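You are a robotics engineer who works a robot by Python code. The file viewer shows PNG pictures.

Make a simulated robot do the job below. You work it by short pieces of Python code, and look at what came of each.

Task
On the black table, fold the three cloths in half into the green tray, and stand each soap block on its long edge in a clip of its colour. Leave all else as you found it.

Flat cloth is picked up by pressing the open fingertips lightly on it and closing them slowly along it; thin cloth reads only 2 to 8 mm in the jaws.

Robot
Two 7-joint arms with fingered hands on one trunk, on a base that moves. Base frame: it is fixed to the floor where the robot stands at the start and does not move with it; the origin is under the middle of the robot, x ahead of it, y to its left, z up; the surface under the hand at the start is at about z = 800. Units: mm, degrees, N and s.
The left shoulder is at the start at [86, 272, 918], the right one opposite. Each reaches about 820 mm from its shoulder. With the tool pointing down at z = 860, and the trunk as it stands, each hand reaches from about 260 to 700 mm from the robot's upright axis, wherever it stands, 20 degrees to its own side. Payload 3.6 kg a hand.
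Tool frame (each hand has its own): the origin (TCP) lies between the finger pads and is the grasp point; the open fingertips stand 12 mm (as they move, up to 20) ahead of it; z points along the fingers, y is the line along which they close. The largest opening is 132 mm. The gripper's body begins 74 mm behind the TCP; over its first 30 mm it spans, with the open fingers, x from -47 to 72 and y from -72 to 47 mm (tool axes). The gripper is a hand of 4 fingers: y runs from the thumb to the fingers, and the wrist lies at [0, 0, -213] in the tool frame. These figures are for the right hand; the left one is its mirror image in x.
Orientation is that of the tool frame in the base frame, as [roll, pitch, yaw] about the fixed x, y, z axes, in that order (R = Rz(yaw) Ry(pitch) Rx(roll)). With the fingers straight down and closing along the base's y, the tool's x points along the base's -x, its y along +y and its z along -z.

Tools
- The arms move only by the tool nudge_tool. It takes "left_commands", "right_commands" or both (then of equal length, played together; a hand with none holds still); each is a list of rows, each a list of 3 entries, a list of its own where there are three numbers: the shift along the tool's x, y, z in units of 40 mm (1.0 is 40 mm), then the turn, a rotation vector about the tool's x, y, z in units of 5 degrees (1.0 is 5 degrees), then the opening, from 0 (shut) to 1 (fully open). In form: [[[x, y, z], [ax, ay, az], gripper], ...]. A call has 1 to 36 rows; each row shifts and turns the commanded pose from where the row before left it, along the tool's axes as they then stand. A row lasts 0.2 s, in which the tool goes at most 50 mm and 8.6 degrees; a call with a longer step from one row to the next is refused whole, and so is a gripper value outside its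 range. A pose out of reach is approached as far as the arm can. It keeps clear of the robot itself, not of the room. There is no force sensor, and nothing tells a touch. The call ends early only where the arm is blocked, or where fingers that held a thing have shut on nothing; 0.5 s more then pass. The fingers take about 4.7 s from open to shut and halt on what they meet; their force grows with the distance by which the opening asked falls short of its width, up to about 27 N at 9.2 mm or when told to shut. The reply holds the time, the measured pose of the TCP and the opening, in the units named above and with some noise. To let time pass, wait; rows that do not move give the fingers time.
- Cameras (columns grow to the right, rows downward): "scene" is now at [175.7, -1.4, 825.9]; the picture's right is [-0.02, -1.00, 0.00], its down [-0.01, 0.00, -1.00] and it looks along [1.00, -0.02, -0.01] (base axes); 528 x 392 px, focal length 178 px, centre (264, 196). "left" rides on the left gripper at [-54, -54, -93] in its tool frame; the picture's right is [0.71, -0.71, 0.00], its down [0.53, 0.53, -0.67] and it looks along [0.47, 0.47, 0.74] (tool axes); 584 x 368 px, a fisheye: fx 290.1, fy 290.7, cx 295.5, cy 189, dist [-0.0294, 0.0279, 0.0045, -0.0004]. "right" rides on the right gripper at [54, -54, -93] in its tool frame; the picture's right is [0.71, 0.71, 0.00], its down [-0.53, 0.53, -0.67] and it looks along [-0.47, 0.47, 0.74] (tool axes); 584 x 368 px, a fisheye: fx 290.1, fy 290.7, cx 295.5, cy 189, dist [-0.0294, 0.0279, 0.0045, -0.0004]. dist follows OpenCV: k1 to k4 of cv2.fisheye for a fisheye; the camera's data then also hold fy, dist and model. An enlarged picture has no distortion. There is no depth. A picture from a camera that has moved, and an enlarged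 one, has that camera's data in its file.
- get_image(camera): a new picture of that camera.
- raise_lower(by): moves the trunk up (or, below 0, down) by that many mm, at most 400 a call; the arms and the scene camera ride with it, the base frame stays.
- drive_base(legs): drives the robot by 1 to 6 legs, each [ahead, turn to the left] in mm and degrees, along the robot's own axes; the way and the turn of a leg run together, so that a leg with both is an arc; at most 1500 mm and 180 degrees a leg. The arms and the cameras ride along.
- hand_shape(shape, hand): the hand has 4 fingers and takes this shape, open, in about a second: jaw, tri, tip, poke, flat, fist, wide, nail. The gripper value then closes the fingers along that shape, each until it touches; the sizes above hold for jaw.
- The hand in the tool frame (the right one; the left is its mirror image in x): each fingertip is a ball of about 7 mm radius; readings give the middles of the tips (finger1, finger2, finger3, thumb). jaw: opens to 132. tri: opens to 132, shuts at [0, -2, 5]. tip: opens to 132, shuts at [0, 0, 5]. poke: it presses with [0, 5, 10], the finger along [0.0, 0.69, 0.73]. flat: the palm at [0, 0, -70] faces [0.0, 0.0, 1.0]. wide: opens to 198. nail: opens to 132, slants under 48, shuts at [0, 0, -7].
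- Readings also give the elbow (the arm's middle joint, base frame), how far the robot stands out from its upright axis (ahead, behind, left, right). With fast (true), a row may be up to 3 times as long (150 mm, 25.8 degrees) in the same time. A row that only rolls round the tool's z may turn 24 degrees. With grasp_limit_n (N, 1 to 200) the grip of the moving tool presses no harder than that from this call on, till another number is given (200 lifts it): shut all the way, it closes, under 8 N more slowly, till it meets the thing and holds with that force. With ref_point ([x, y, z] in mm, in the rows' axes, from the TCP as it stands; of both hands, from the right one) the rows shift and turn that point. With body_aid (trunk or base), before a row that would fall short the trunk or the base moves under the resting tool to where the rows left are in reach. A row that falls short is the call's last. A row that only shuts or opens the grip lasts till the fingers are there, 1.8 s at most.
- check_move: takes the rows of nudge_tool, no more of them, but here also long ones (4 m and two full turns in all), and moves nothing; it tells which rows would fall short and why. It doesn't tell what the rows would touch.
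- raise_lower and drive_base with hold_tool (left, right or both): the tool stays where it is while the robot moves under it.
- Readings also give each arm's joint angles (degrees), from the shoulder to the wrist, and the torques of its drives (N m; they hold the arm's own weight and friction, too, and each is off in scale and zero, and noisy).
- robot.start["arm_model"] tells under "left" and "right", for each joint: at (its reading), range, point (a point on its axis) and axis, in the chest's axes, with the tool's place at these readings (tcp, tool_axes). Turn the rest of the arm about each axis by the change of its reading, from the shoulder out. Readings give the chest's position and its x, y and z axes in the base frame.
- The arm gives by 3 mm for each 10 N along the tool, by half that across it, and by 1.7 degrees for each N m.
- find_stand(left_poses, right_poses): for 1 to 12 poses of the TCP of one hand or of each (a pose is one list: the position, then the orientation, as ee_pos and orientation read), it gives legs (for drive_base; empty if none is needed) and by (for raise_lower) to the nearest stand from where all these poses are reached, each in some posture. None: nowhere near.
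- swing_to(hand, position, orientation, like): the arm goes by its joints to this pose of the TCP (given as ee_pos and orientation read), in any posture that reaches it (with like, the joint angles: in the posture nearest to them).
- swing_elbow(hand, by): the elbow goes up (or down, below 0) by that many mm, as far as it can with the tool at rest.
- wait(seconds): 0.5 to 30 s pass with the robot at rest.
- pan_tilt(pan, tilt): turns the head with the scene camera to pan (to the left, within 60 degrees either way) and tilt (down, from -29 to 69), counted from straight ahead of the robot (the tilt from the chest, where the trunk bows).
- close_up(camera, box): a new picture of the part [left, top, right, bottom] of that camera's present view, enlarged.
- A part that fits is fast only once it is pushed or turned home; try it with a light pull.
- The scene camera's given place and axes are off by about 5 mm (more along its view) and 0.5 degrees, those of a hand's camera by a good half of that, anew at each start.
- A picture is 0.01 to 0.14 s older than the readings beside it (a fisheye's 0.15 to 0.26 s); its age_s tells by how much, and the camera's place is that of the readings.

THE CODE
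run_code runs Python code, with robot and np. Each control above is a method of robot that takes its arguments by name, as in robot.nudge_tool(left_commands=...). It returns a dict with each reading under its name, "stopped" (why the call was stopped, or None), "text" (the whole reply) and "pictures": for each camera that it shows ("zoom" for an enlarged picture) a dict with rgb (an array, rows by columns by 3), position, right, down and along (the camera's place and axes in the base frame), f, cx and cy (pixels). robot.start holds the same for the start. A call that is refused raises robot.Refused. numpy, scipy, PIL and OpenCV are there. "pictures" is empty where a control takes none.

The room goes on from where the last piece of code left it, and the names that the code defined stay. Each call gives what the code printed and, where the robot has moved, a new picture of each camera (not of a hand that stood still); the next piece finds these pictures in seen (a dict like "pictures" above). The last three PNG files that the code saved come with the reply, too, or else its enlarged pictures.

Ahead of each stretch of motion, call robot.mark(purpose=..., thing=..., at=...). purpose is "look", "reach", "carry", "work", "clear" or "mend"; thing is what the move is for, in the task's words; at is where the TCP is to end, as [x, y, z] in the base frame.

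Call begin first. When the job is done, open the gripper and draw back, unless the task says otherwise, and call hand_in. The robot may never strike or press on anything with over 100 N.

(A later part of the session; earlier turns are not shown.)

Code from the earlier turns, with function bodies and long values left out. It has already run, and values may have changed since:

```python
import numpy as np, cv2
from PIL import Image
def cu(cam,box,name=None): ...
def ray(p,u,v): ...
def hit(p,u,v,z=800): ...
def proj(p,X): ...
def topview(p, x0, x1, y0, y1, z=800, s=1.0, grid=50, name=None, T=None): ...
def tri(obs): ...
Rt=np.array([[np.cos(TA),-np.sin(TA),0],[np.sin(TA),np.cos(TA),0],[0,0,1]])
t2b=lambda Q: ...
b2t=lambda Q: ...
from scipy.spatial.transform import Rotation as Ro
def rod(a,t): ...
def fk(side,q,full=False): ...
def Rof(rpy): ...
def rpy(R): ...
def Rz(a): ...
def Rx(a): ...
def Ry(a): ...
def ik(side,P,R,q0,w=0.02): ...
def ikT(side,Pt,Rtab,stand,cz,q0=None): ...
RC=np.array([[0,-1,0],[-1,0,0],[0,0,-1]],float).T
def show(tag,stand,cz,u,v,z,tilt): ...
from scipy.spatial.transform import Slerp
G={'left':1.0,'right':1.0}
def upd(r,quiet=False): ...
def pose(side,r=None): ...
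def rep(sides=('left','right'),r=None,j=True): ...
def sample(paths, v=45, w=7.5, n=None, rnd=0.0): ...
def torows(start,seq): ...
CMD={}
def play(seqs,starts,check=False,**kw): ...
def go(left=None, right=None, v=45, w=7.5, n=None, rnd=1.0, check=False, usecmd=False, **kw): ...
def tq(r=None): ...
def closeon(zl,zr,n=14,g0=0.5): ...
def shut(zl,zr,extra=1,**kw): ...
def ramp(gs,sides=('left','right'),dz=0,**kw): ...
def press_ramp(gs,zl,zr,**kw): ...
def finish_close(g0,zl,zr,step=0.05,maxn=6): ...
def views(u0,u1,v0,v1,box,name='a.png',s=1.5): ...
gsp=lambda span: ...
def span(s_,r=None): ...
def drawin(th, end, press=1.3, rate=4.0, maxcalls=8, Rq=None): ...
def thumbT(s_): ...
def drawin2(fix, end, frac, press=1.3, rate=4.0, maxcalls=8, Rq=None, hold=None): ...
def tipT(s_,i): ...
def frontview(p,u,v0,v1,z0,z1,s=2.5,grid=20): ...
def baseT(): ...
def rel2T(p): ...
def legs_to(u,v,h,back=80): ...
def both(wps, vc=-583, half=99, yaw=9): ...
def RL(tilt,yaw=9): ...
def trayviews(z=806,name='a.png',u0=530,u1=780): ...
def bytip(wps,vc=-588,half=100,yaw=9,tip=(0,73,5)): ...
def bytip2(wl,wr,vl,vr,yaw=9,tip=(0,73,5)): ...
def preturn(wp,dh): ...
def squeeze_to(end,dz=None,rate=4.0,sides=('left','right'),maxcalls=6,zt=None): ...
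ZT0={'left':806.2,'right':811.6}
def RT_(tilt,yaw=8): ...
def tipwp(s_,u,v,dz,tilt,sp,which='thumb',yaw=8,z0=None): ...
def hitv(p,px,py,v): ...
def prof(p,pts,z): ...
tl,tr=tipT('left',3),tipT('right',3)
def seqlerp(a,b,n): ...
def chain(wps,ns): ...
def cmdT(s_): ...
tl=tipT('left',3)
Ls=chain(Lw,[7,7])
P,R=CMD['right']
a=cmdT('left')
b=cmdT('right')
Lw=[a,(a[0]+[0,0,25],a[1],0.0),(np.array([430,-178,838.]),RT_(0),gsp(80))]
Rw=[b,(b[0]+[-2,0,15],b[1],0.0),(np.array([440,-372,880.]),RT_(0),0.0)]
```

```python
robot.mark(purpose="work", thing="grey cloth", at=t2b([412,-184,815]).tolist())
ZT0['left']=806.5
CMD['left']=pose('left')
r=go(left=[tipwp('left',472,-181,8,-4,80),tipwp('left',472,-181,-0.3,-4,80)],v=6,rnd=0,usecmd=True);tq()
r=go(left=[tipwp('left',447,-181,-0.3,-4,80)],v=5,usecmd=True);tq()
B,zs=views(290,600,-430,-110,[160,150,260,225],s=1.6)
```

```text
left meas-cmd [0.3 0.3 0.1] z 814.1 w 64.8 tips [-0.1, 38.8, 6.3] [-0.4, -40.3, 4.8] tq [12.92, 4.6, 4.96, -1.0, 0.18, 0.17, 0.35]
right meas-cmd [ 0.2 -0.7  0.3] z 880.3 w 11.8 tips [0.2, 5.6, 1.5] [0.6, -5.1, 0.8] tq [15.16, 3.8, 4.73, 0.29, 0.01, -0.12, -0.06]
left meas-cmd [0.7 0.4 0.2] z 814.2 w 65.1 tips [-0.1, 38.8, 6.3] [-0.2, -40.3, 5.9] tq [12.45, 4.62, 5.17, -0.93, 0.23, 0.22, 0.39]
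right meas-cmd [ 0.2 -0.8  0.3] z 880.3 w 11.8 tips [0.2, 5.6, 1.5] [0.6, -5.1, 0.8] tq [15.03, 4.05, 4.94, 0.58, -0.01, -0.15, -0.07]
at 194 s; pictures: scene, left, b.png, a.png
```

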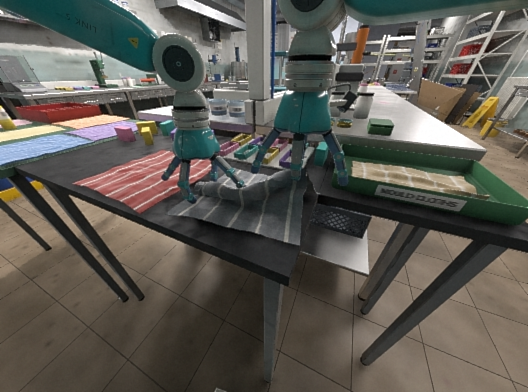

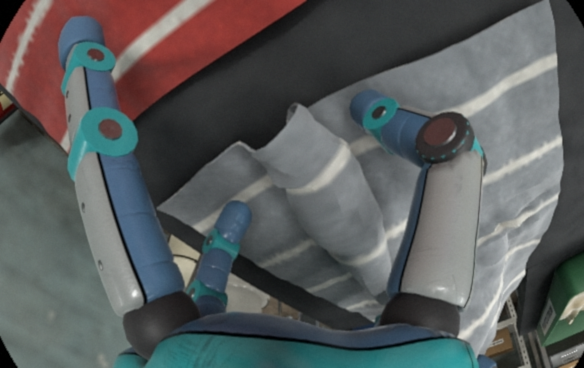

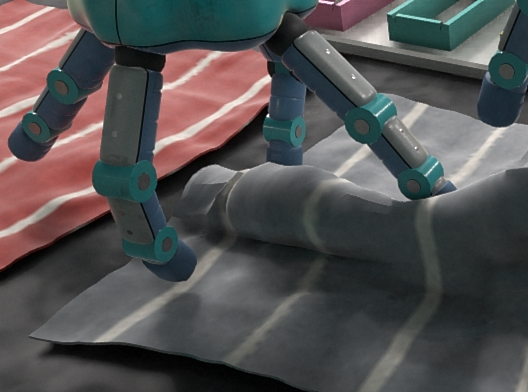

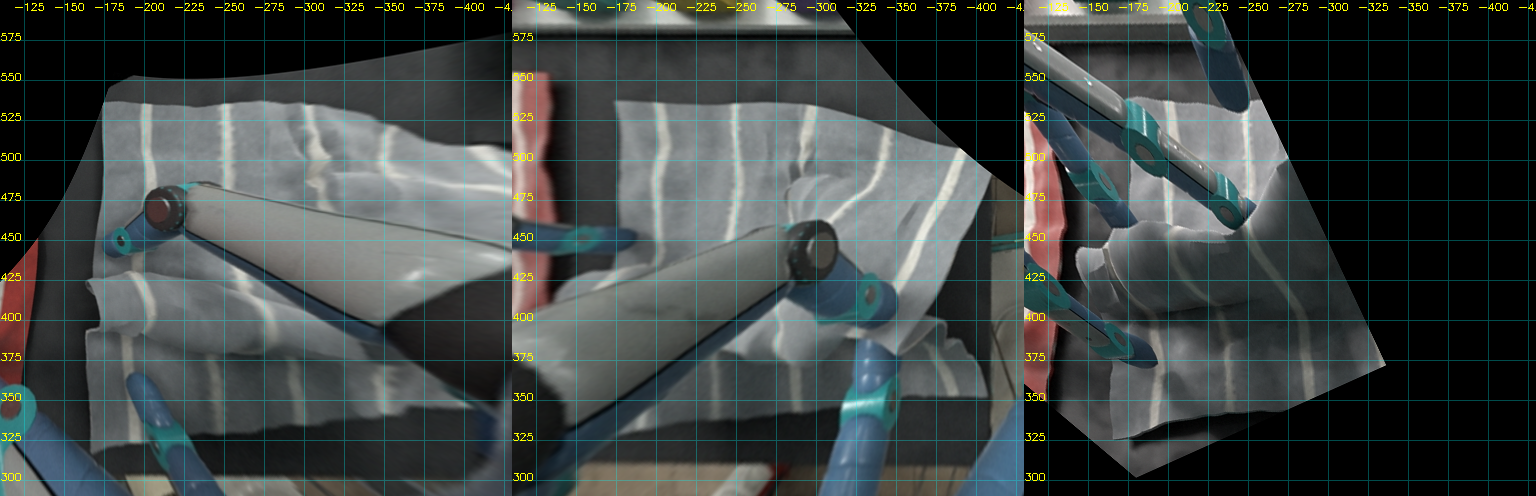

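```python
def ctrwp(s_,u,v,dz,tilt,sp,yaw=8):
    R=RT_(tilt,yaw);return (np.array([u,v,ZT0[s_]+dz])-R@np.array([0,0,5.]),R,max(0,gsp(sp)))
Lw=[cmdT('left'),ctrwp('left',411,-190,5,-2,72),ctrwp('left',411,-191,0,-0.5,58),ctrwp('left',411,-191,-0.2,-0.5,14)]
Ls=chain(Lw,[2,3,9]);Ls+=[Ls[-1]]
r=play({'left':Ls},dict(CMD));tq()
if r['stopped']: CMD['left']=pose('left')
B,zs=views(290,600,-430,-110,[160,150,260,225],s=1.6)
```

```text
STOPPED: stopped in row 8 (left hand): the held thing left the tool; the commanded pose is now the measured one
left meas-cmd [0.5 0.2 0.8] z 812.1 w 28.5 tips [-0.3, 20.6, 4.5] [0.0, -20.4, 4.7] tq [12.83, 4.87, 4.9, -0.46, 0.2, 0.22, 0.41]
right meas-cmd [ 0.2 -0.8  0.3] z 880.3 w 11.8 tips [0.2, 5.6, 1.5] [0.6, -5.1, 0.8] tq [15.12, 3.71, 5.11, 0.36, -0.02, -0.13, -0.05]
at 197 s; pictures: scene, left, b.png, a.png
```

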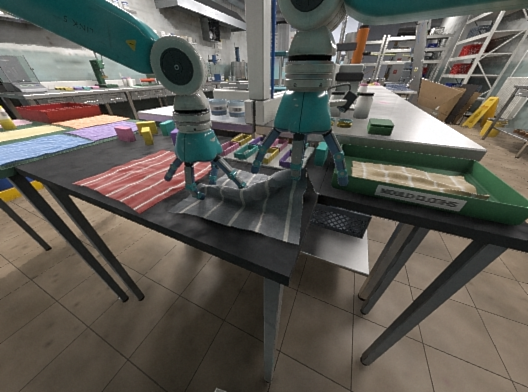

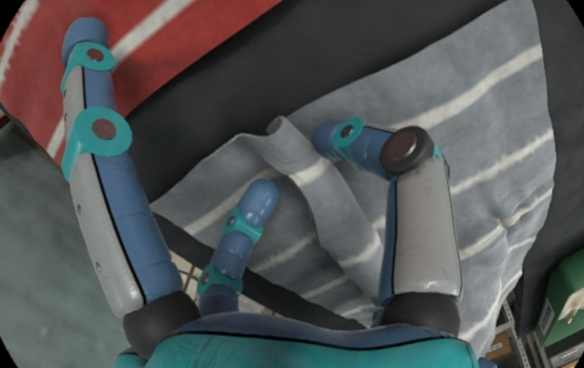

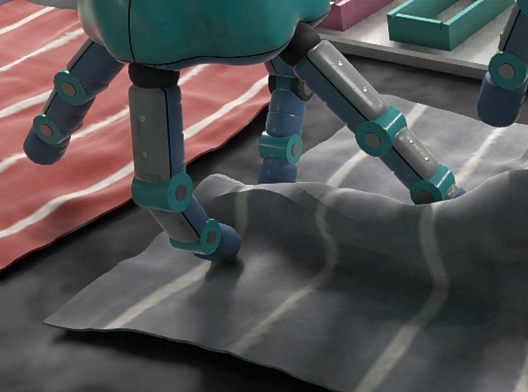

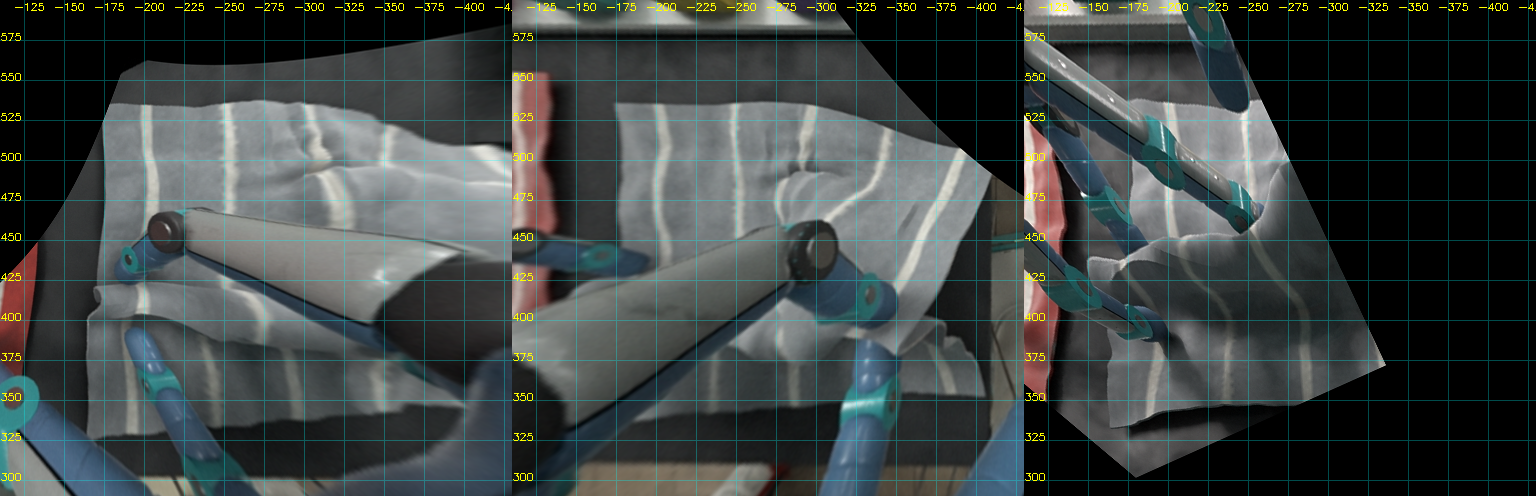

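```python
P,R=CMD['left'];P2=P.copy();P2[2]-=0.5
r=play({'left':[(P2,R,g_) for g_ in (0.17,0.0,0.0,0.0)]},dict(CMD));tq()
if r['stopped']: CMD['left']=pose('left')
z=cu('left',[190,70,410,260],'c.png')
```

```text
left meas-cmd [-0.  -0.2  0.1] z 811.7 w 12.6 tips [-0.3, 3.0, 0.2] [-0.6, -7.2, 2.5] tq [12.8, 4.93, 4.8, -0.54, 0.25, 0.24, 0.38]
right meas-cmd [ 0.2 -0.8  0.3] z 880.3 w 11.8 tips [0.2, 5.6, 1.5] [0.6, -5.1, 0.8] tq [15.01, 3.67, 5.23, 0.51, 0.01, -0.12, -0.07]
at 199 s; pictures: scene, left, c.png
```

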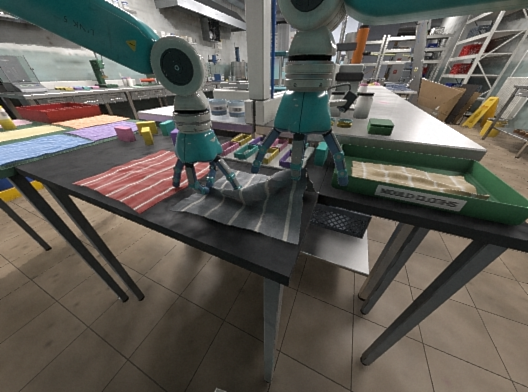

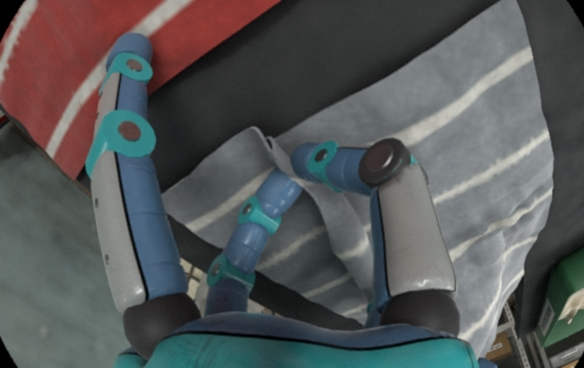

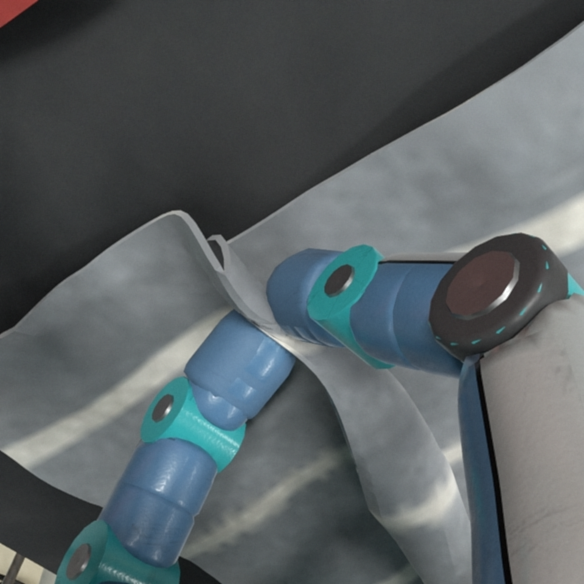

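```python
robot.mark(purpose="carry", thing="grey cloth", at=t2b([435,-290,990]).tolist())
r=go(left=[([420,-186,870],RT_(0),0),([435,-192,987],RT_(0),0)],right=[([438,-376,900],RT_(0),0),([435,-388,993],RT_(0),0)],v=22);tq()
zs=cu('scene',[170,60,350,190],'b.png')
Image.fromarray(frontview(zs,435,-450,-130,840,1040)).save('a.png')
```

```text
left meas-cmd [-0.4  0.4 -0.3] z 986.7 w 12.9 tips [-0.2, 4.3, 0.7] [-0.6, -7.2, 2.5] tq [12.34, 4.4, 5.35, -1.56, 0.09, 0.16, 0.36]
right meas-cmd [ 0.1 -0.3  0.3] z 993.3 w 11.5 tips [0.2, 5.6, 1.5] [0.6, -5.1, 0.8] tq [14.77, 4.2, 5.05, -0.16, 0.03, -0.13, -0.12]
at 203 s; pictures: scene, right, left, b.png, a.png
```

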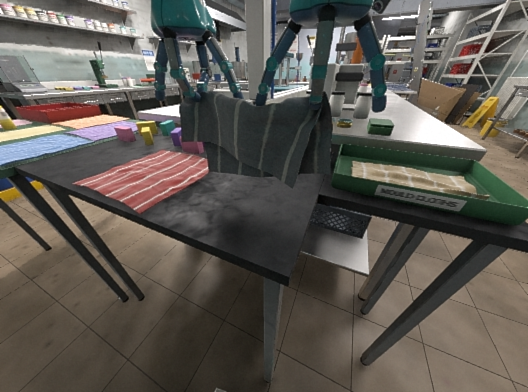

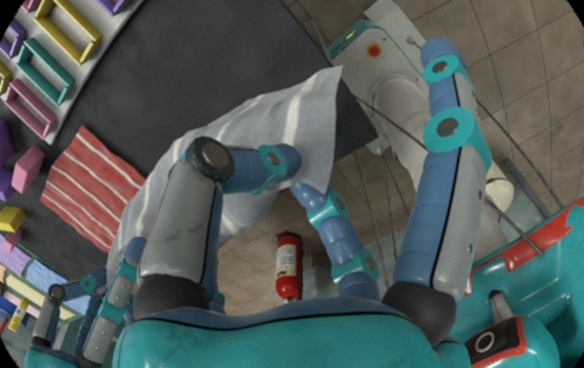

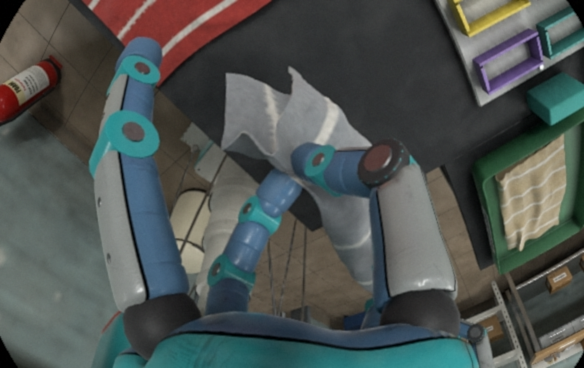

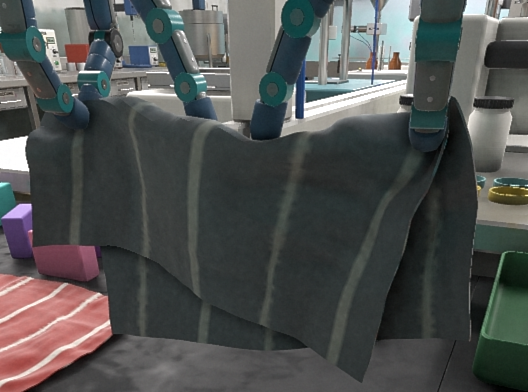

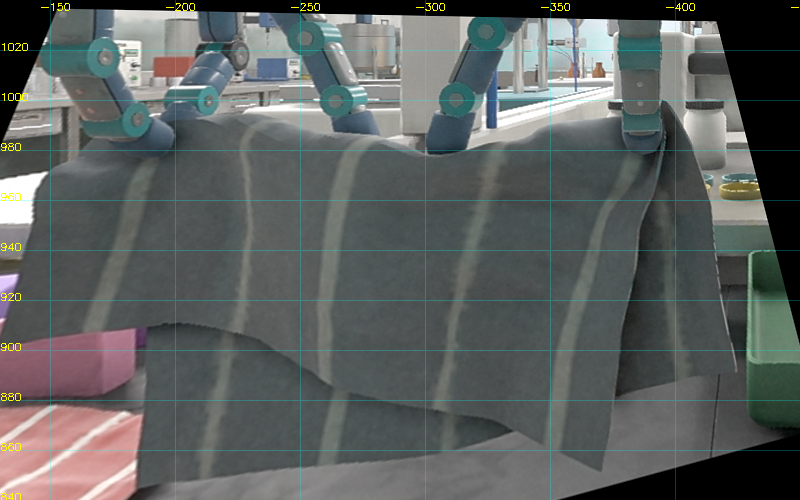

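```python
robot.mark(purpose="mend", thing="grey cloth", at=t2b([435,-292,935]).tolist())
L=[];R_=[]
for a in (15,30,45,60):
    zr=993+112*a/60
    R_.append(([435,-388,zr],RT_(0),0))
    L.append(([435,-388+195*np.cos(np.radians(a)),zr-6-195*np.sin(np.radians(a))],Rx(-a*0.85)@RT_(0),0))
c=go(left=L,right=R_,check=True)
if 'every row' in c['text']:
    r=go(left=L,right=R_,v=20,w=5,rnd=0);rep()
    zs=cu('scene',[160,0,390,200],'b.png')
    Image.fromarray(frontview(zs,435,-530,-150,820,1150,s=2)).save('a.png')
```

```text
every row is in reach
left fingertips at the last pose, as now bent (base frame): [[347.0, -348.0, 869.0], [341.0, -394.0, 930.0], [342.0, -445.0, 986.0], [353.0, -397.0, 928.0]]
right fingertips at the last pose, as now bent (base frame): [[310.0, -561.0, 1100.0], [314.0, -486.0, 1103.0], [329.0, -412.0, 1101.0], [325.0, -488.0, 1103.0]]
left T [ 436.3 -290.8  930. ] rpyT [170.4 -50.6 -77.4] w 12.9 ('q', [68.7, 59.7, -71.5, 98.3, -48.9, 51.7, 29.8])
right T [ 434.3 -388.  1104.7] rpyT [-179.9    0.3  -82.3] w 11.5 ('q', [108.0, 23.8, -65.2, 77.0, 104.8, -101.7, -98.7])
t 205.9 base T [  17.8 -481.9] 10.3 chest [-101.5, -470.9, 1131.1]
at 207 s; pictures: scene, right, left, b.png, a.png
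```

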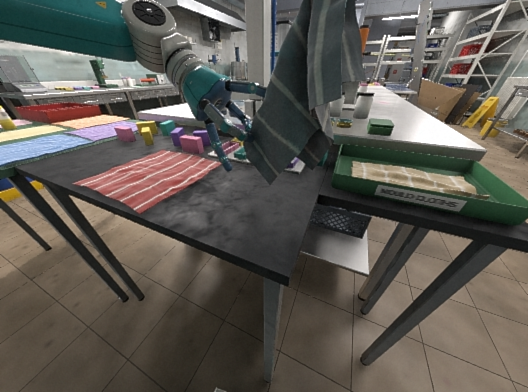

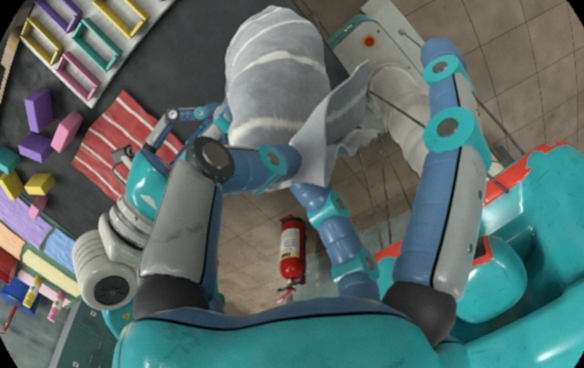

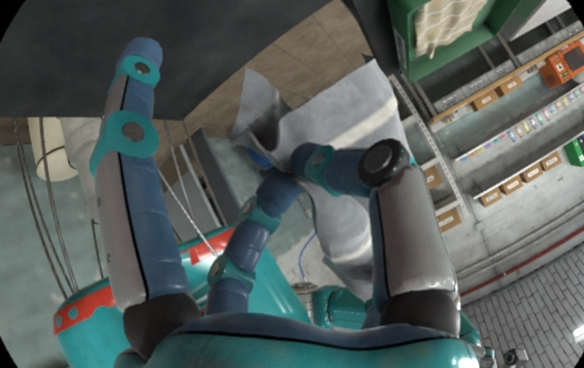

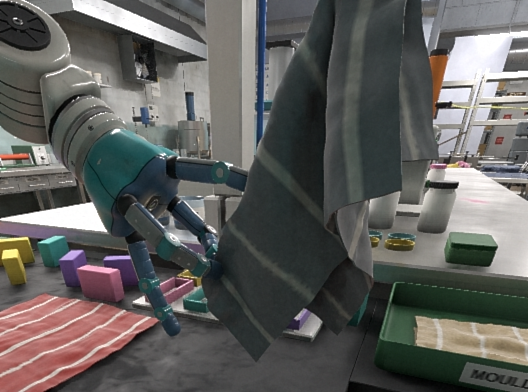

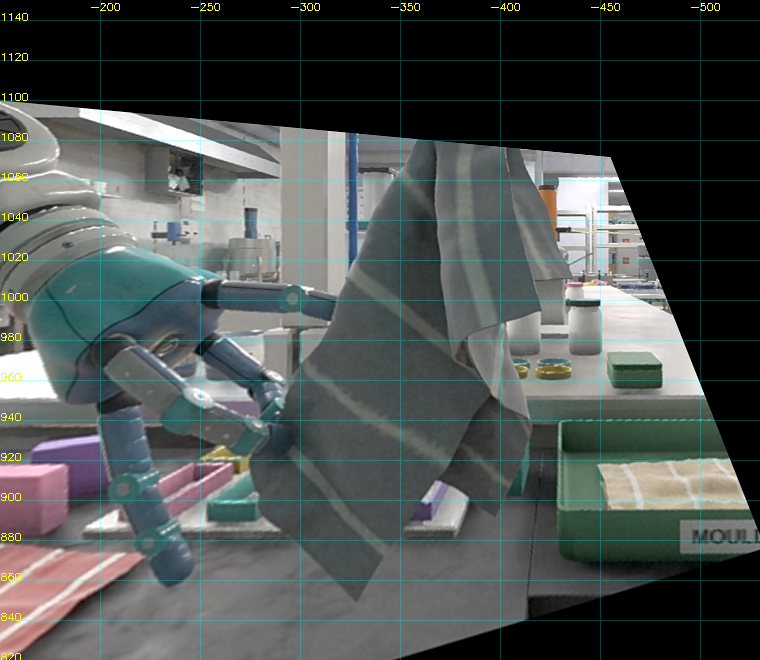

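```python
r=ramp([0.55,0.55],sides=('left',));r=upd(robot.wait(seconds=1.0))
zs=cu('scene',[200,40,390,200],'b.png')
Image.fromarray(frontview(zs,435,-530,-150,820,1150,s=2)).save('a.png')
zl=cu('left',[150,20,450,320],'c.png')
```

```text
at 211 s; pictures: scene, left, b.png, a.png, c.png
```

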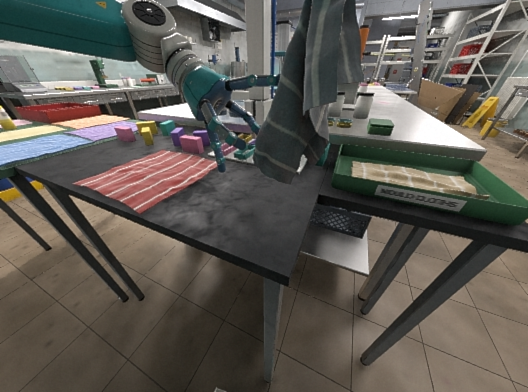

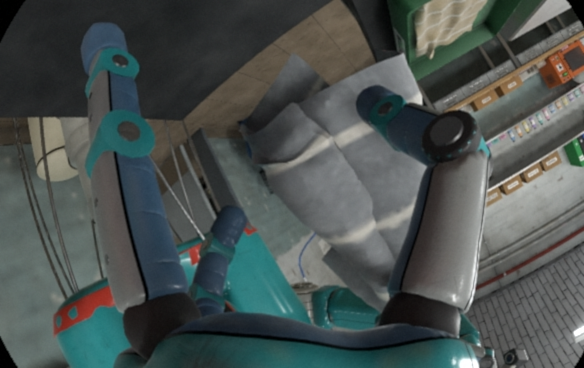

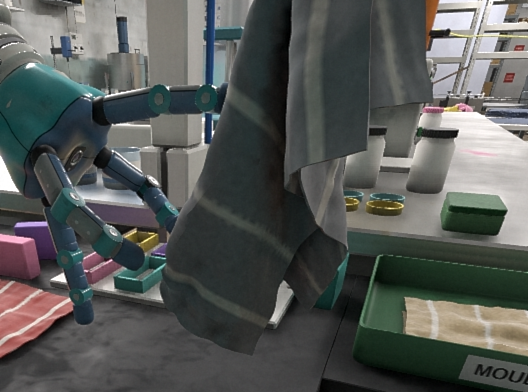

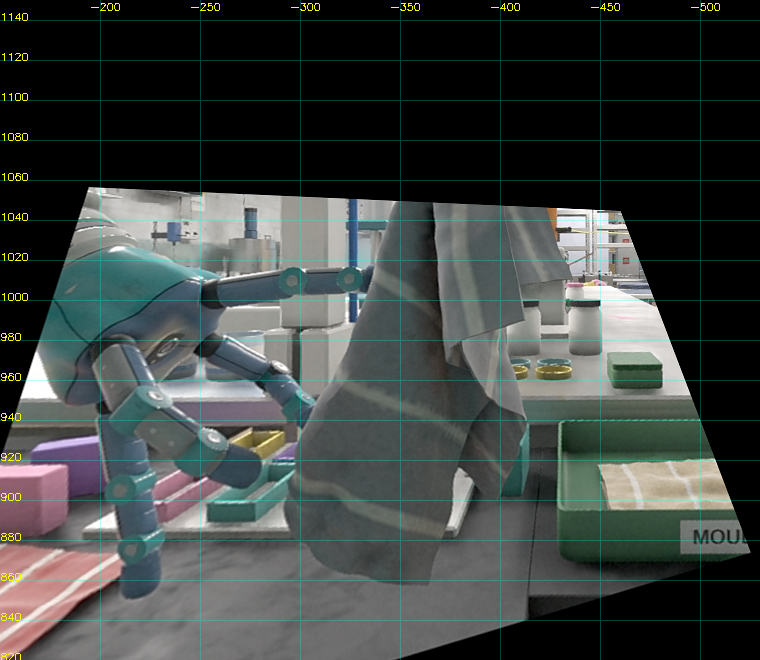

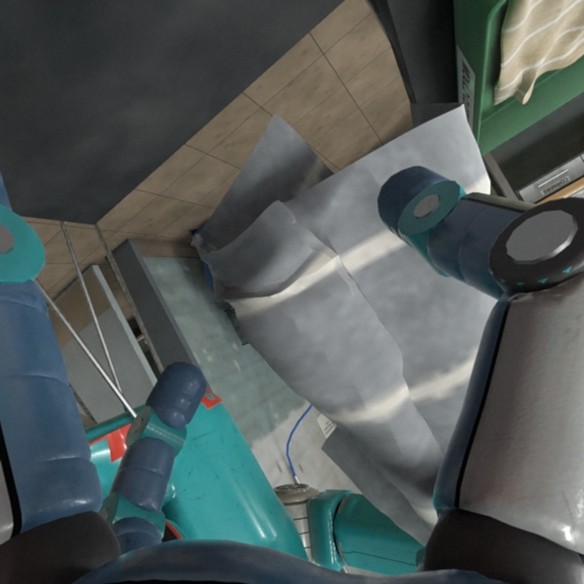

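```python
def tr_(*o):
    X,e=tri(o);print(b2t(X),e);return b2t(X)
nc=tr_((zl,275,115),(zs,252,353))
fc=tr_((zl,463,103),(zs,313,305))
def epi(pa,uv,pb,d0,d1,im,col,lab):
    o,d=ray(pa,*uv)
    pts=[proj(pb,o+d*t) for t in np.arange(d0,d1,10)]
    for k,q in enumerate(pts):
        cv2.circle(im,(int(q[0]),int(q[1])),1 if k%5 else 3,col,-1)
    cv2.putText(im,lab,(int(pts[0][0])-10,int(pts[0][1])),0,.45,col,1)
zs2=cu('scene',[235,110,335,195]);zr=cu('right',[170,0,400,190])
im=(255*(zs2['rgb']/255.)**0.6).astype(np.uint8);im2=zr['rgb'].copy()
cols=[(255,0,0),(0,255,0),(0,128,255),(255,255,0),(255,0,255)]
pts=[(197,235),(212,255),(278,202),(330,175),(235,305)]
for k,q in enumerate(pts): epi(zl,q,zs2,100,230,im,cols[k],str(k));epi(zl,q,zr,100,230,im2,cols[k],str(k))
Image.fromarray(im).save('a.png');Image.fromarray(im2).save('b.png')
for q in pts:
    o,d=ray(zl,*q);print(q,[b2t(o+d*t).round() for t in (130,150,170)])
```

```text
[ 448.2 -360.2  849.8] [1.1, 1.1]
[ 510.1 -392.3  875.3] [5.6, 5.6]
(197, 235) [array([ 426., -289.,  898.]), array([ 417., -306.,  891.]), array([ 408., -323.,  884.])]
(212, 255) [array([ 426., -292.,  904.]), array([ 417., -309.,  898.]), array([ 408., -326.,  893.])]
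(278, 202) [array([ 448., -299.,  900.]), array([ 443., -317.,  894.]), array([ 438., -336.,  888.])]
(330, 175) [array([ 464., -303.,  901.]), array([ 461., -322.,  895.]), array([ 458., -340.,  889.])]
(235, 305) [array([ 423., -294.,  919.]), array([ 414., -312.,  916.]), array([ 405., -329.,  913.])]
at 211 s; pictures: a.png, b.png
```

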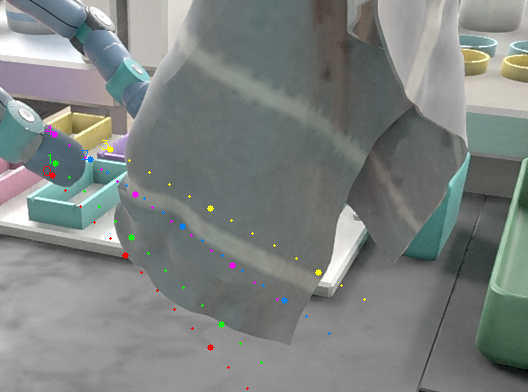

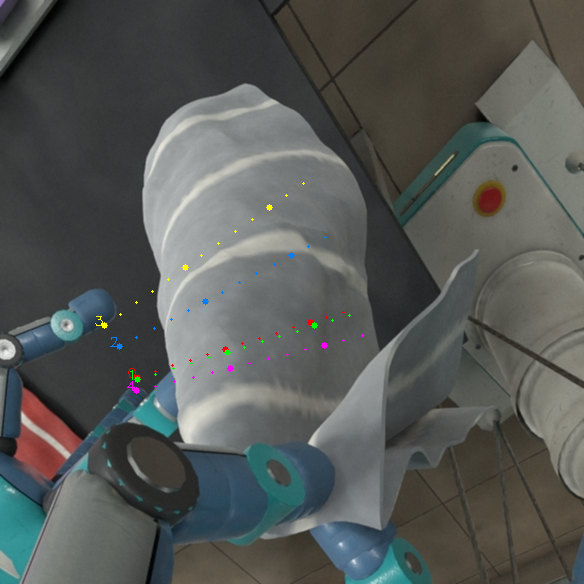

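```python
def match(pa,uv,pb,poly,d0=90,d1=280):
    o,d=ray(pa,*uv);ts=np.arange(d0,d1,0.5);Q=proj(pb,o+ts[:,None]*d)
    poly=np.array(poly,float);PP=np.vstack([np.linspace(a,b,40) for a,b in zip(poly[:-1],poly[1:])])
    D=np.linalg.norm(Q[:,None]-PP[None],axis=2).min(1);i=D.argmin()
    return b2t(o+ts[i]*d),D[i]
silR=[(182,440),(176,370),(160,290),(150,240),(143,195),(152,140),(185,105),(222,95),(245,85),(290,110),(335,155)]
silS=[(290,345),(250,338),(215,325),(175,312),(140,288),(120,245),(115,215)]
E=[nc]
for q in [(240,175),(215,215),(197,235),(212,253)]:
    X,e=match(zl,q,zs2,silS);E.append(X);print(q,X,round(e,1))
for q in [(245,228),(278,202),(330,175),(365,155),(395,138),(430,120),(463,103)]:
    X,e=match(zl,q,zr,silR);E.append(X);print(q,X,round(e,1))
E=np.array(E);print(np.r_[0,np.cumsum(np.linalg.norm(np.diff(E,axis=0),axis=1))])
tr_((zl,463,103),(zr,245,85));tr_((zs2,394,263),(zr,245,85));tr_((zs2,394,263),(zl,463,103))
print(proj(zr,t2b(E)).round())
```

```text
(240, 175) [ 424.5 -351.7  863.7] 0.3
(215, 215) [ 410.3 -341.8  874.9] 0.0
(197, 235) [ 403.2 -333.   880.5] 0.1
(212, 253) [ 395.1 -353.4  883.2] 0.4
(245, 228) [ 439.  -290.   903.7] 0.4
(278, 202) [ 448.7 -296.7  900.9] 1.0
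(330, 175) [ 463.1 -306.4  900.1] 0.3
(365, 155) [ 468.  -402.7  871.5] 0.2
(395, 138) [ 482.5 -320.2  898. ] 0.2
(430, 120) [ 498.1 -386.3  880.3] 0.1
(463, 103) [ 506.7 -353.5  891.5] 0.1
[  0.   28.7  49.4  62.   84.1 163.9 176.  193.3 293.8 381.7 451.8 487.5]
[ 504.1 -390.5  881.2] [7.9, 7.9]
[ 496.3 -390.1  869.7] [0.0, 0.0]
[ 508.6 -390.6  873.1] [8.5, 8.5]
[[268. 214.]
 [283. 269.]
 [284. 309.]
 [280. 332.]
 [318. 324.]
 [171. 346.]
 [167. 321.]
 [159. 286.]
 [306. 126.]
 [149. 233.]
 [233.  90.]
 [161. 130.]]
at 211 s; pictures: none, as the robot has not moved
```

```python
def RH(roll,yaw=8): return Rz(yaw)@Rx(-roll)@RC
L=[([420,-272,946],RH(84),gsp(128))];R_=[([434,-388,1135],RT_(0,38),0)]
c=go(left=L,right=R_,check=True)
if 'every row' in c['text']:
    r=go(left=L,right=R_,n=12);r=upd(robot.wait(seconds=1.0));rep()
    zs2=cu('scene',[205,60,335,175],'b.png')
    zl=cu('left',[150,20,450,320],'c.png');zr=cu('right',[150,0,400,220],'a.png')
```

```text
every row is in reach
left fingertips at the last pose, as now bent (base frame): [[337.0, -358.0, 857.0], [291.0, -371.0, 946.0], [334.0, -372.0, 1043.0], [377.0, -382.0, 946.0]]
right fingertips at the last pose, as now bent (base frame): [[349.0, -556.0, 1131.0], [315.0, -489.0, 1134.0], [289.0, -417.0, 1131.0], [325.0, -484.0, 1134.0]]
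left T [ 419.7 -272.4  946.1] rpyT [-178.8  -83.9  -83.4] w 113.6 ('q', [39.9, 58.1, -48.9, 97.3, -26.3, 51.1, -3.1])
right T [ 434.6 -388.  1134.6] rpyT [179.9   0.1 -51.8] w 11.5 ('q', [111.7, 23.6, -65.1, 72.7, 107.6, -104.1, -131.2])
t 215.4 base T [  17.8 -481.9] 10.3 chest [-101.6, -471.0, 1130.7]
at 215 s; pictures: scene, right, left, b.png, c.png, a.png
```

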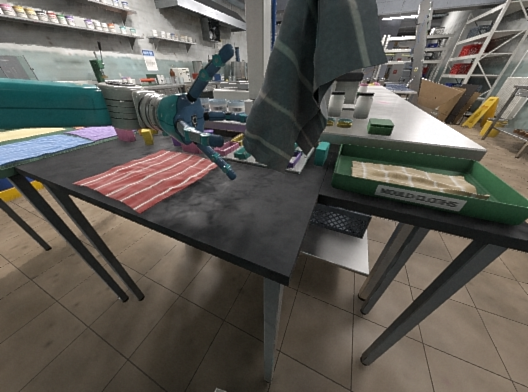

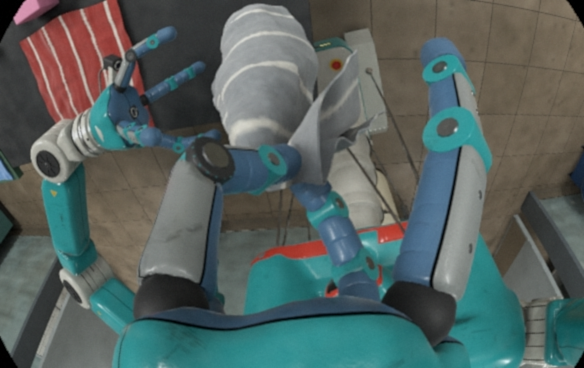

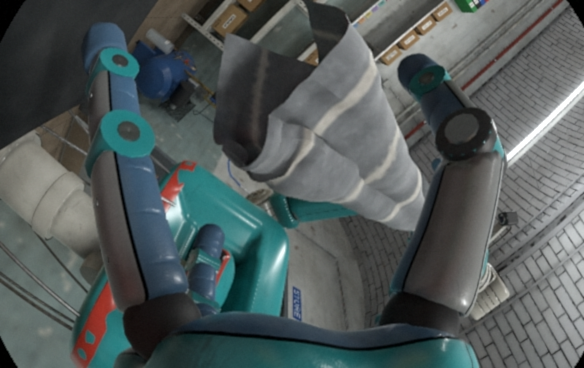

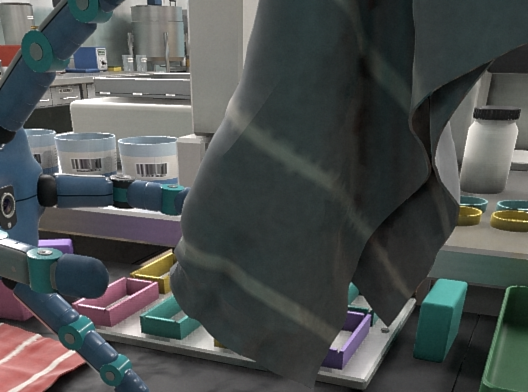

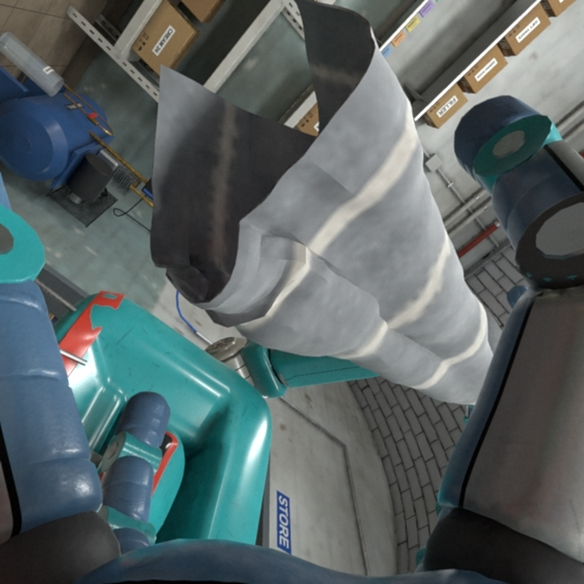

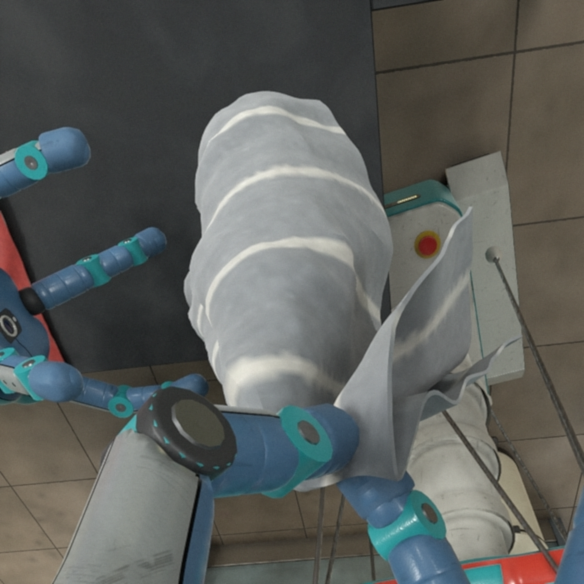

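```python
M={0:(448,-360,850),29:(424,-352,864),62:(405,-328,881),113:(439,-290,904),124:(449,-297,901),141:(463,-306,900),165:(482,-320,898),207:(507,-353,891),250:(496,-390,870)}
c0=np.array([434.3,-388,0]);M2={k:c0+Rz(30.3)@(np.array(v,float)-c0)+[0,0,30] for k,v in M.items()}
print(M2)
ims=[]
for p in (zl,zr,zs2):
    im=(255*(p['rgb']/255.)**0.7).astype(np.uint8)
    for k,X in M2.items():
        q=proj(p,t2b(X));cv2.circle(im,(int(q[0]),int(q[1])),3,(255,0,0),-1);cv2.putText(im,str(k),(int(q[0])+4,int(q[1])),0,.45,(255,255,0),1)
    ims.append(im)
Image.fromarray(np.hstack(ims[:2])).save('a.png');Image.fromarray(ims[2]).save('b.png')
```

```text
{0: array([ 432. , -356.9,  880. ]), 29: array([ 407.2, -362.1,  894. ]), 62: array([ 378.7, -351. ,  911. ]), 113: array([ 388.9, -301. ,  934. ]), 124: array([ 401.1, -302. ,  931. ]), 141: array([ 417.7, -302.7,  930. ]), 165: array([ 441.2, -305.2,  928. ]), 207: array([ 479.4, -321.1,  921. ]), 250: array([ 488.6, -358.6,  900. ])}
at 215 s; pictures: a.png, b.png
```

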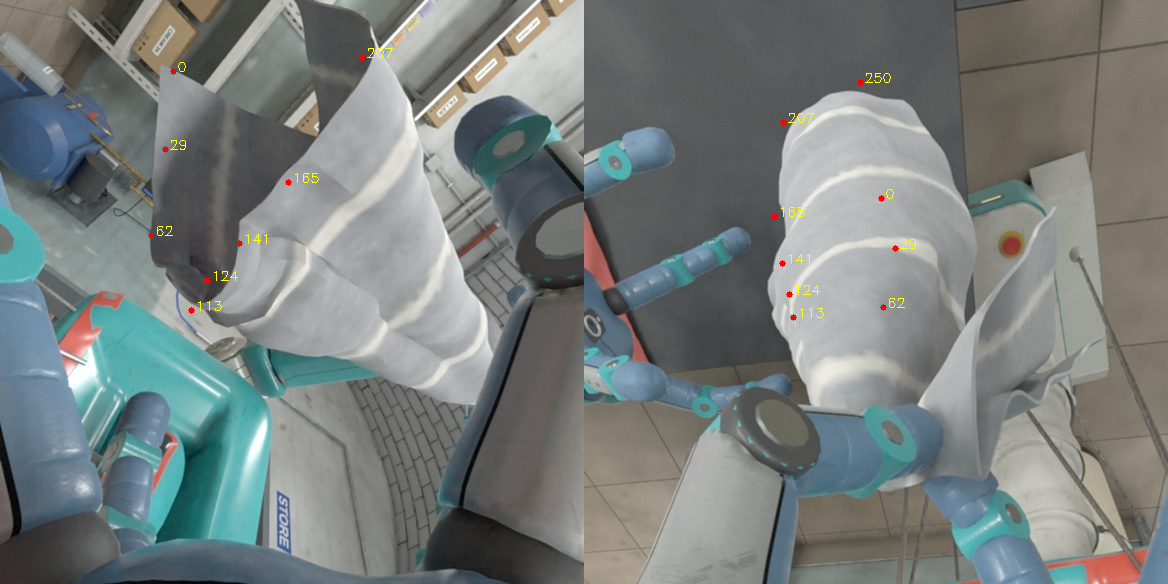

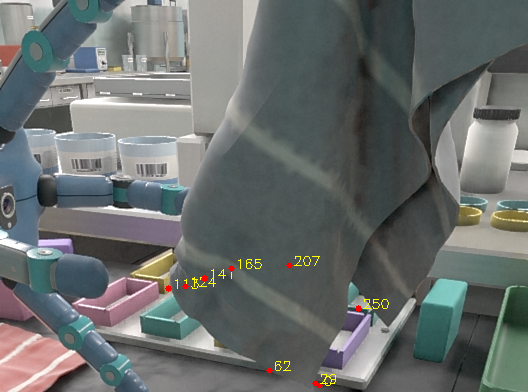

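```python
r=go(left=[([429,-327,945],RH(84,4),gsp(128))],v=12)
r=ramp([gsp(60)],sides=('left',));tq()
if r['stopped']: CMD['left']=pose('left')
zs2=cu('scene',[205,60,335,175],'b.png')
zl=cu('left',[150,20,450,320],'c.png')
```

```text
left meas-cmd [-0.4 -0.4 -0.1] z 944.9 w 25.5 tips [0.0, 1.7, -4.9] [-0.5, -15.6, -0.2] tq [11.17, 6.07, 5.31, 1.41, 0.7, 0.18, 0.38]
right meas-cmd [ 0.6 -0.  -0.4] z 1134.6 w 11.5 tips [0.3, 4.3, 1.6] [0.6, -5.1, 0.8] tq [14.42, 6.0, 4.42, -1.59, 0.03, -0.08, -0.08]
at 220 s; pictures: scene, left, b.png, c.png
```

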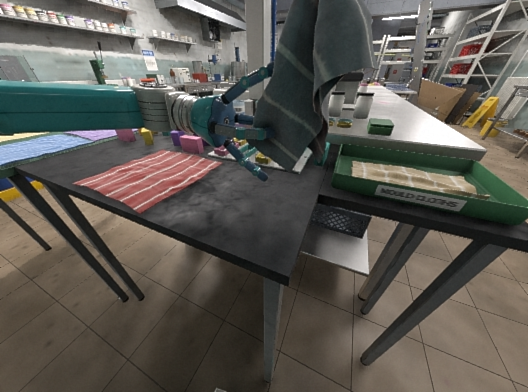

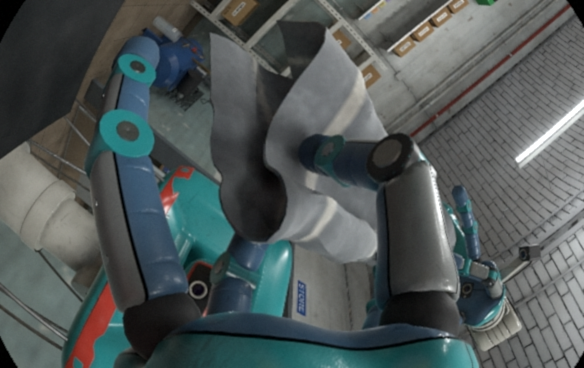

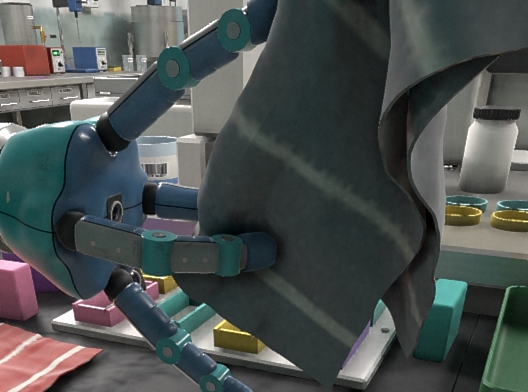

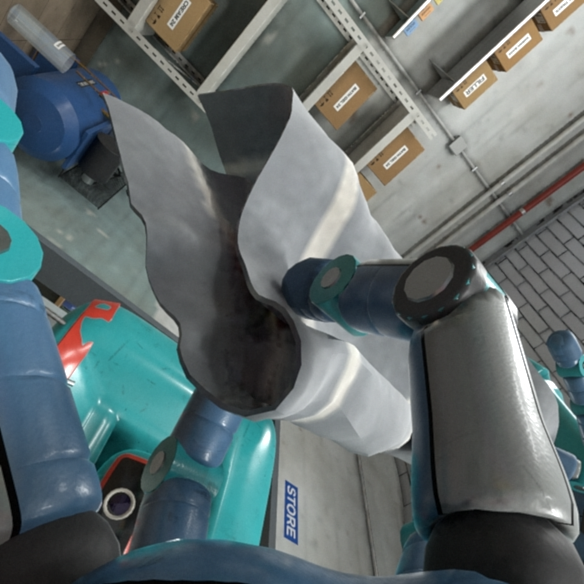

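```python
nc=tr_((zl,106,95),(zs2,333,388));fc=tr_((zl,200,95),(zs2,412,358))
P,R=pose('left');f2=b2t(P+R@np.array(r['left_fingertips'][1]));th=b2t(P+R@np.array(r['left_fingertips'][3]));print(f2,th)
print(np.linalg.norm(nc-f2),np.linalg.norm(fc-th))
zr=cu('right',[150,0,400,220],'a.png')
for q in [(293,85),(238,235),(255,292),(300,350),(250,415),(180,330),(145,235)]:
    o,d=ray(zl,*q);print(q,[b2t(o+d*t).round() for t in (80,100,120,140)])
```

```text
[ 430.3 -362.6  877.6] [3.1, 3.1]
[ 441.6 -396.4  894.5] [3.5, 3.5]
[ 426.5 -322.7  945.4] [ 444.1 -326.   944.4]
78.77147663594646 86.30273778453338
(293, 85) [array([ 470., -306.,  905.]), array([ 469., -326.,  907.]), array([ 468., -345.,  908.]), array([ 467., -365.,  909.])]
(238, 235) [array([ 448., -300.,  915.]), array([ 441., -318.,  919.]), array([ 434., -337.,  922.]), array([ 427., -355.,  926.])]
(255, 292) [array([ 443., -296.,  924.]), array([ 435., -313.,  929.]), array([ 428., -331.,  935.]), array([ 420., -348.,  941.])]
(300, 350) [array([ 443., -290.,  936.]), array([ 435., -306.,  944.]), array([ 427., -322.,  953.]), array([ 419., -339.,  962.])]
(250, 415) [array([ 431., -282.,  936.]), array([ 419., -297.,  945.]), array([ 408., -311.,  953.]), array([ 397., -325.,  962.])]
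(180, 330) [array([ 431., -290.,  918.]), array([ 420., -306.,  922.]), array([ 409., -323.,  927.]), array([ 398., -339.,  931.])]
(145, 235) [array([ 437., -297.,  903.]), array([ 428., -314.,  904.]), array([ 419., -332.,  905.]), array([ 409., -350.,  906.])]
at 222 s; pictures: a.png
```

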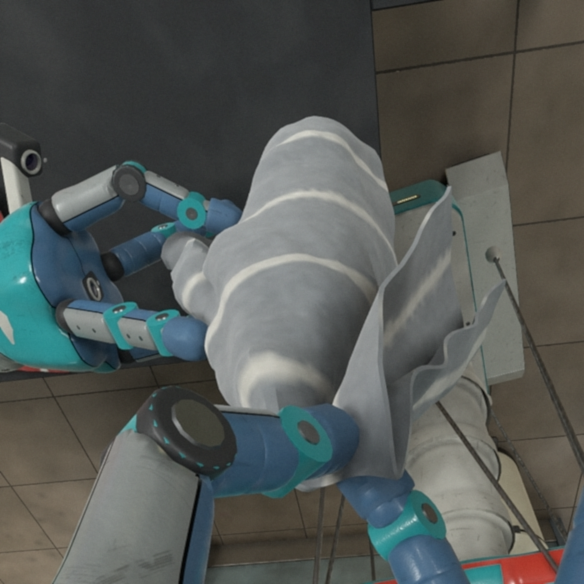

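```python
r=ramp([0.0],sides=('left',))
if r['stopped']: CMD['left']=pose('left')
L=[];R_=[]
for k,a in enumerate((55,38,22,7)):
    f=(k+1)/4;zr=1135-(1135-1003)*f;vr=-388
    R_.append(([435,vr,zr],RT_(0,38-30*f),0))
    L.append(([432,vr+192*np.cos(np.radians(a)),zr-6-192*np.sin(np.radians(a))],RH(84*(1-f)+3*f,4+4*f),0))
c=go(left=L,right=R_,check=True)
if 'every row' in c['text']:
    r=go(left=L,right=R_,v=20,w=6,rnd=0);rep()
    zs=cu('scene',[170,60,350,190],'b.png')
    Image.fromarray(frontview(zs,435,-450,-130,840,1040)).save('a.png')
```

```text
every row is in reach
left fingertips at the last pose, as now bent (base frame): [[377.0, -221.0, 968.0], [365.0, -302.0, 971.0], [357.0, -384.0, 976.0], [378.0, -304.0, 971.0]]
right fingertips at the last pose, as now bent (base frame): [[311.0, -562.0, 999.0], [316.0, -487.0, 1001.0], [329.0, -412.0, 999.0], [326.0, -488.0, 1002.0]]
left T [ 433.  -196.8  973.6] rpyT [-179.9   -3.   -82.2] w 8.5 ('q', [96.1, 60.6, -86.1, 103.2, -75.5, 78.3, 57.7])
right T [ 435.6 -388.5 1002.7] rpyT [-179.6   -0.1  -81.9] w 11.5 ('q', [101.0, 23.6, -74.0, 84.3, 99.8, -90.7, -96.4])
t 227.4 base T [  17.7 -481.9] 10.3 chest [-101.6, -471.2, 1130.6]
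at 228 s; pictures: scene, right, left, b.png, a.png
```

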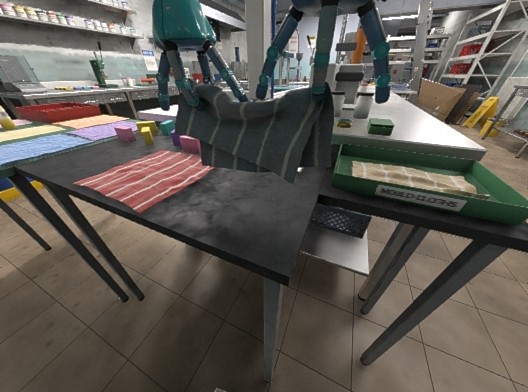

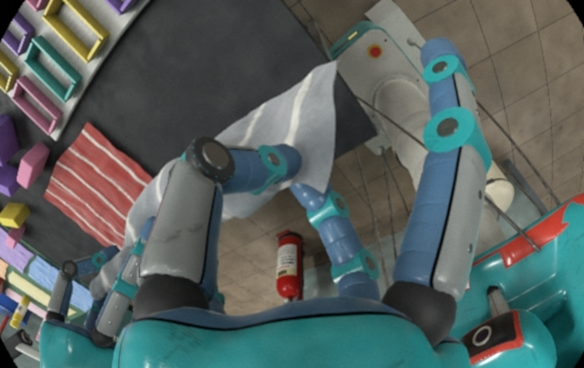

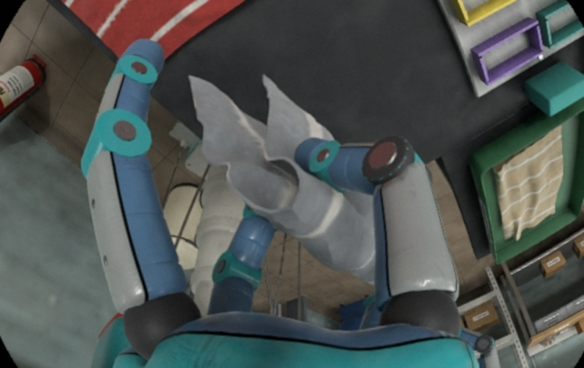

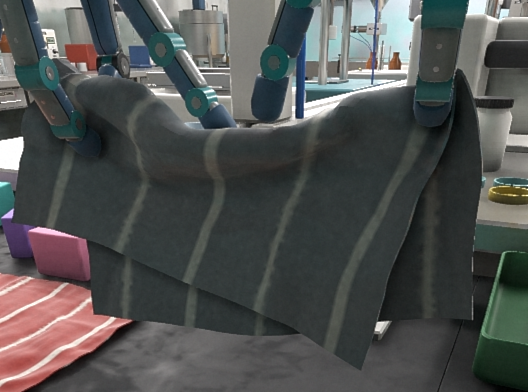

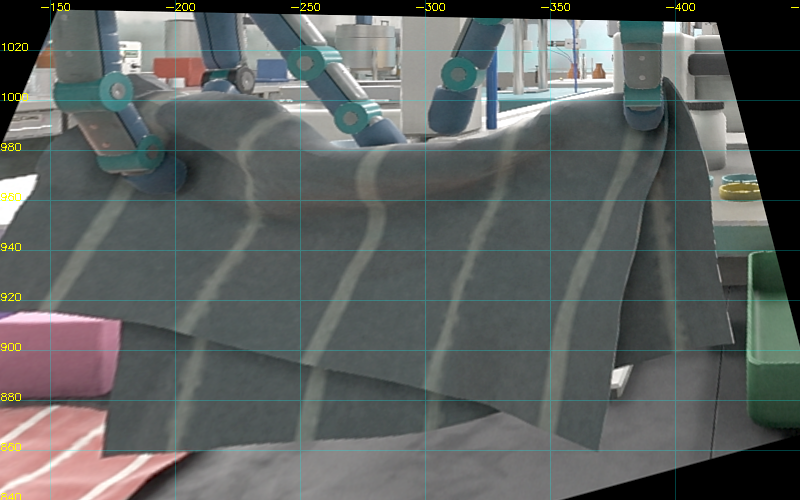

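```python
Lc,Rc_=seen['left'],seen['right']
NL=tr_((Lc,190,76),(zs,13,222));FL=tr_((Lc,264,75),(zs,93,315));FR=tr_((Rc_,336,62),(zs,472,320))
pl=b2t(pose('left')[0]);pr=b2t(pose('right')[0])
NR=tr_((zs,362,370),(Lc,371,285))
print(np.linalg.norm(NL-pl),np.linalg.norm(FL-pl),np.linalg.norm(FR-pr),np.linalg.norm(NR-pr))
zl=cu('left',[170,50,390,290],'c.png');zr=cu('right',[200,40,400,240],'a.png')
```

```text
[ 409.8 -143.8  925.4] [1.6, 1.6]
[ 419.8 -184.6  865.2] [0.6, 0.6]
[ 434.7 -422.4  902.6] [1.1, 1.1]
[ 369.9 -396.6  916.6] [17.2, 17.2]
75.26949865090981 109.86720836204317 105.65836818823075 108.64211261528052
at 228 s; pictures: c.png, a.png
```

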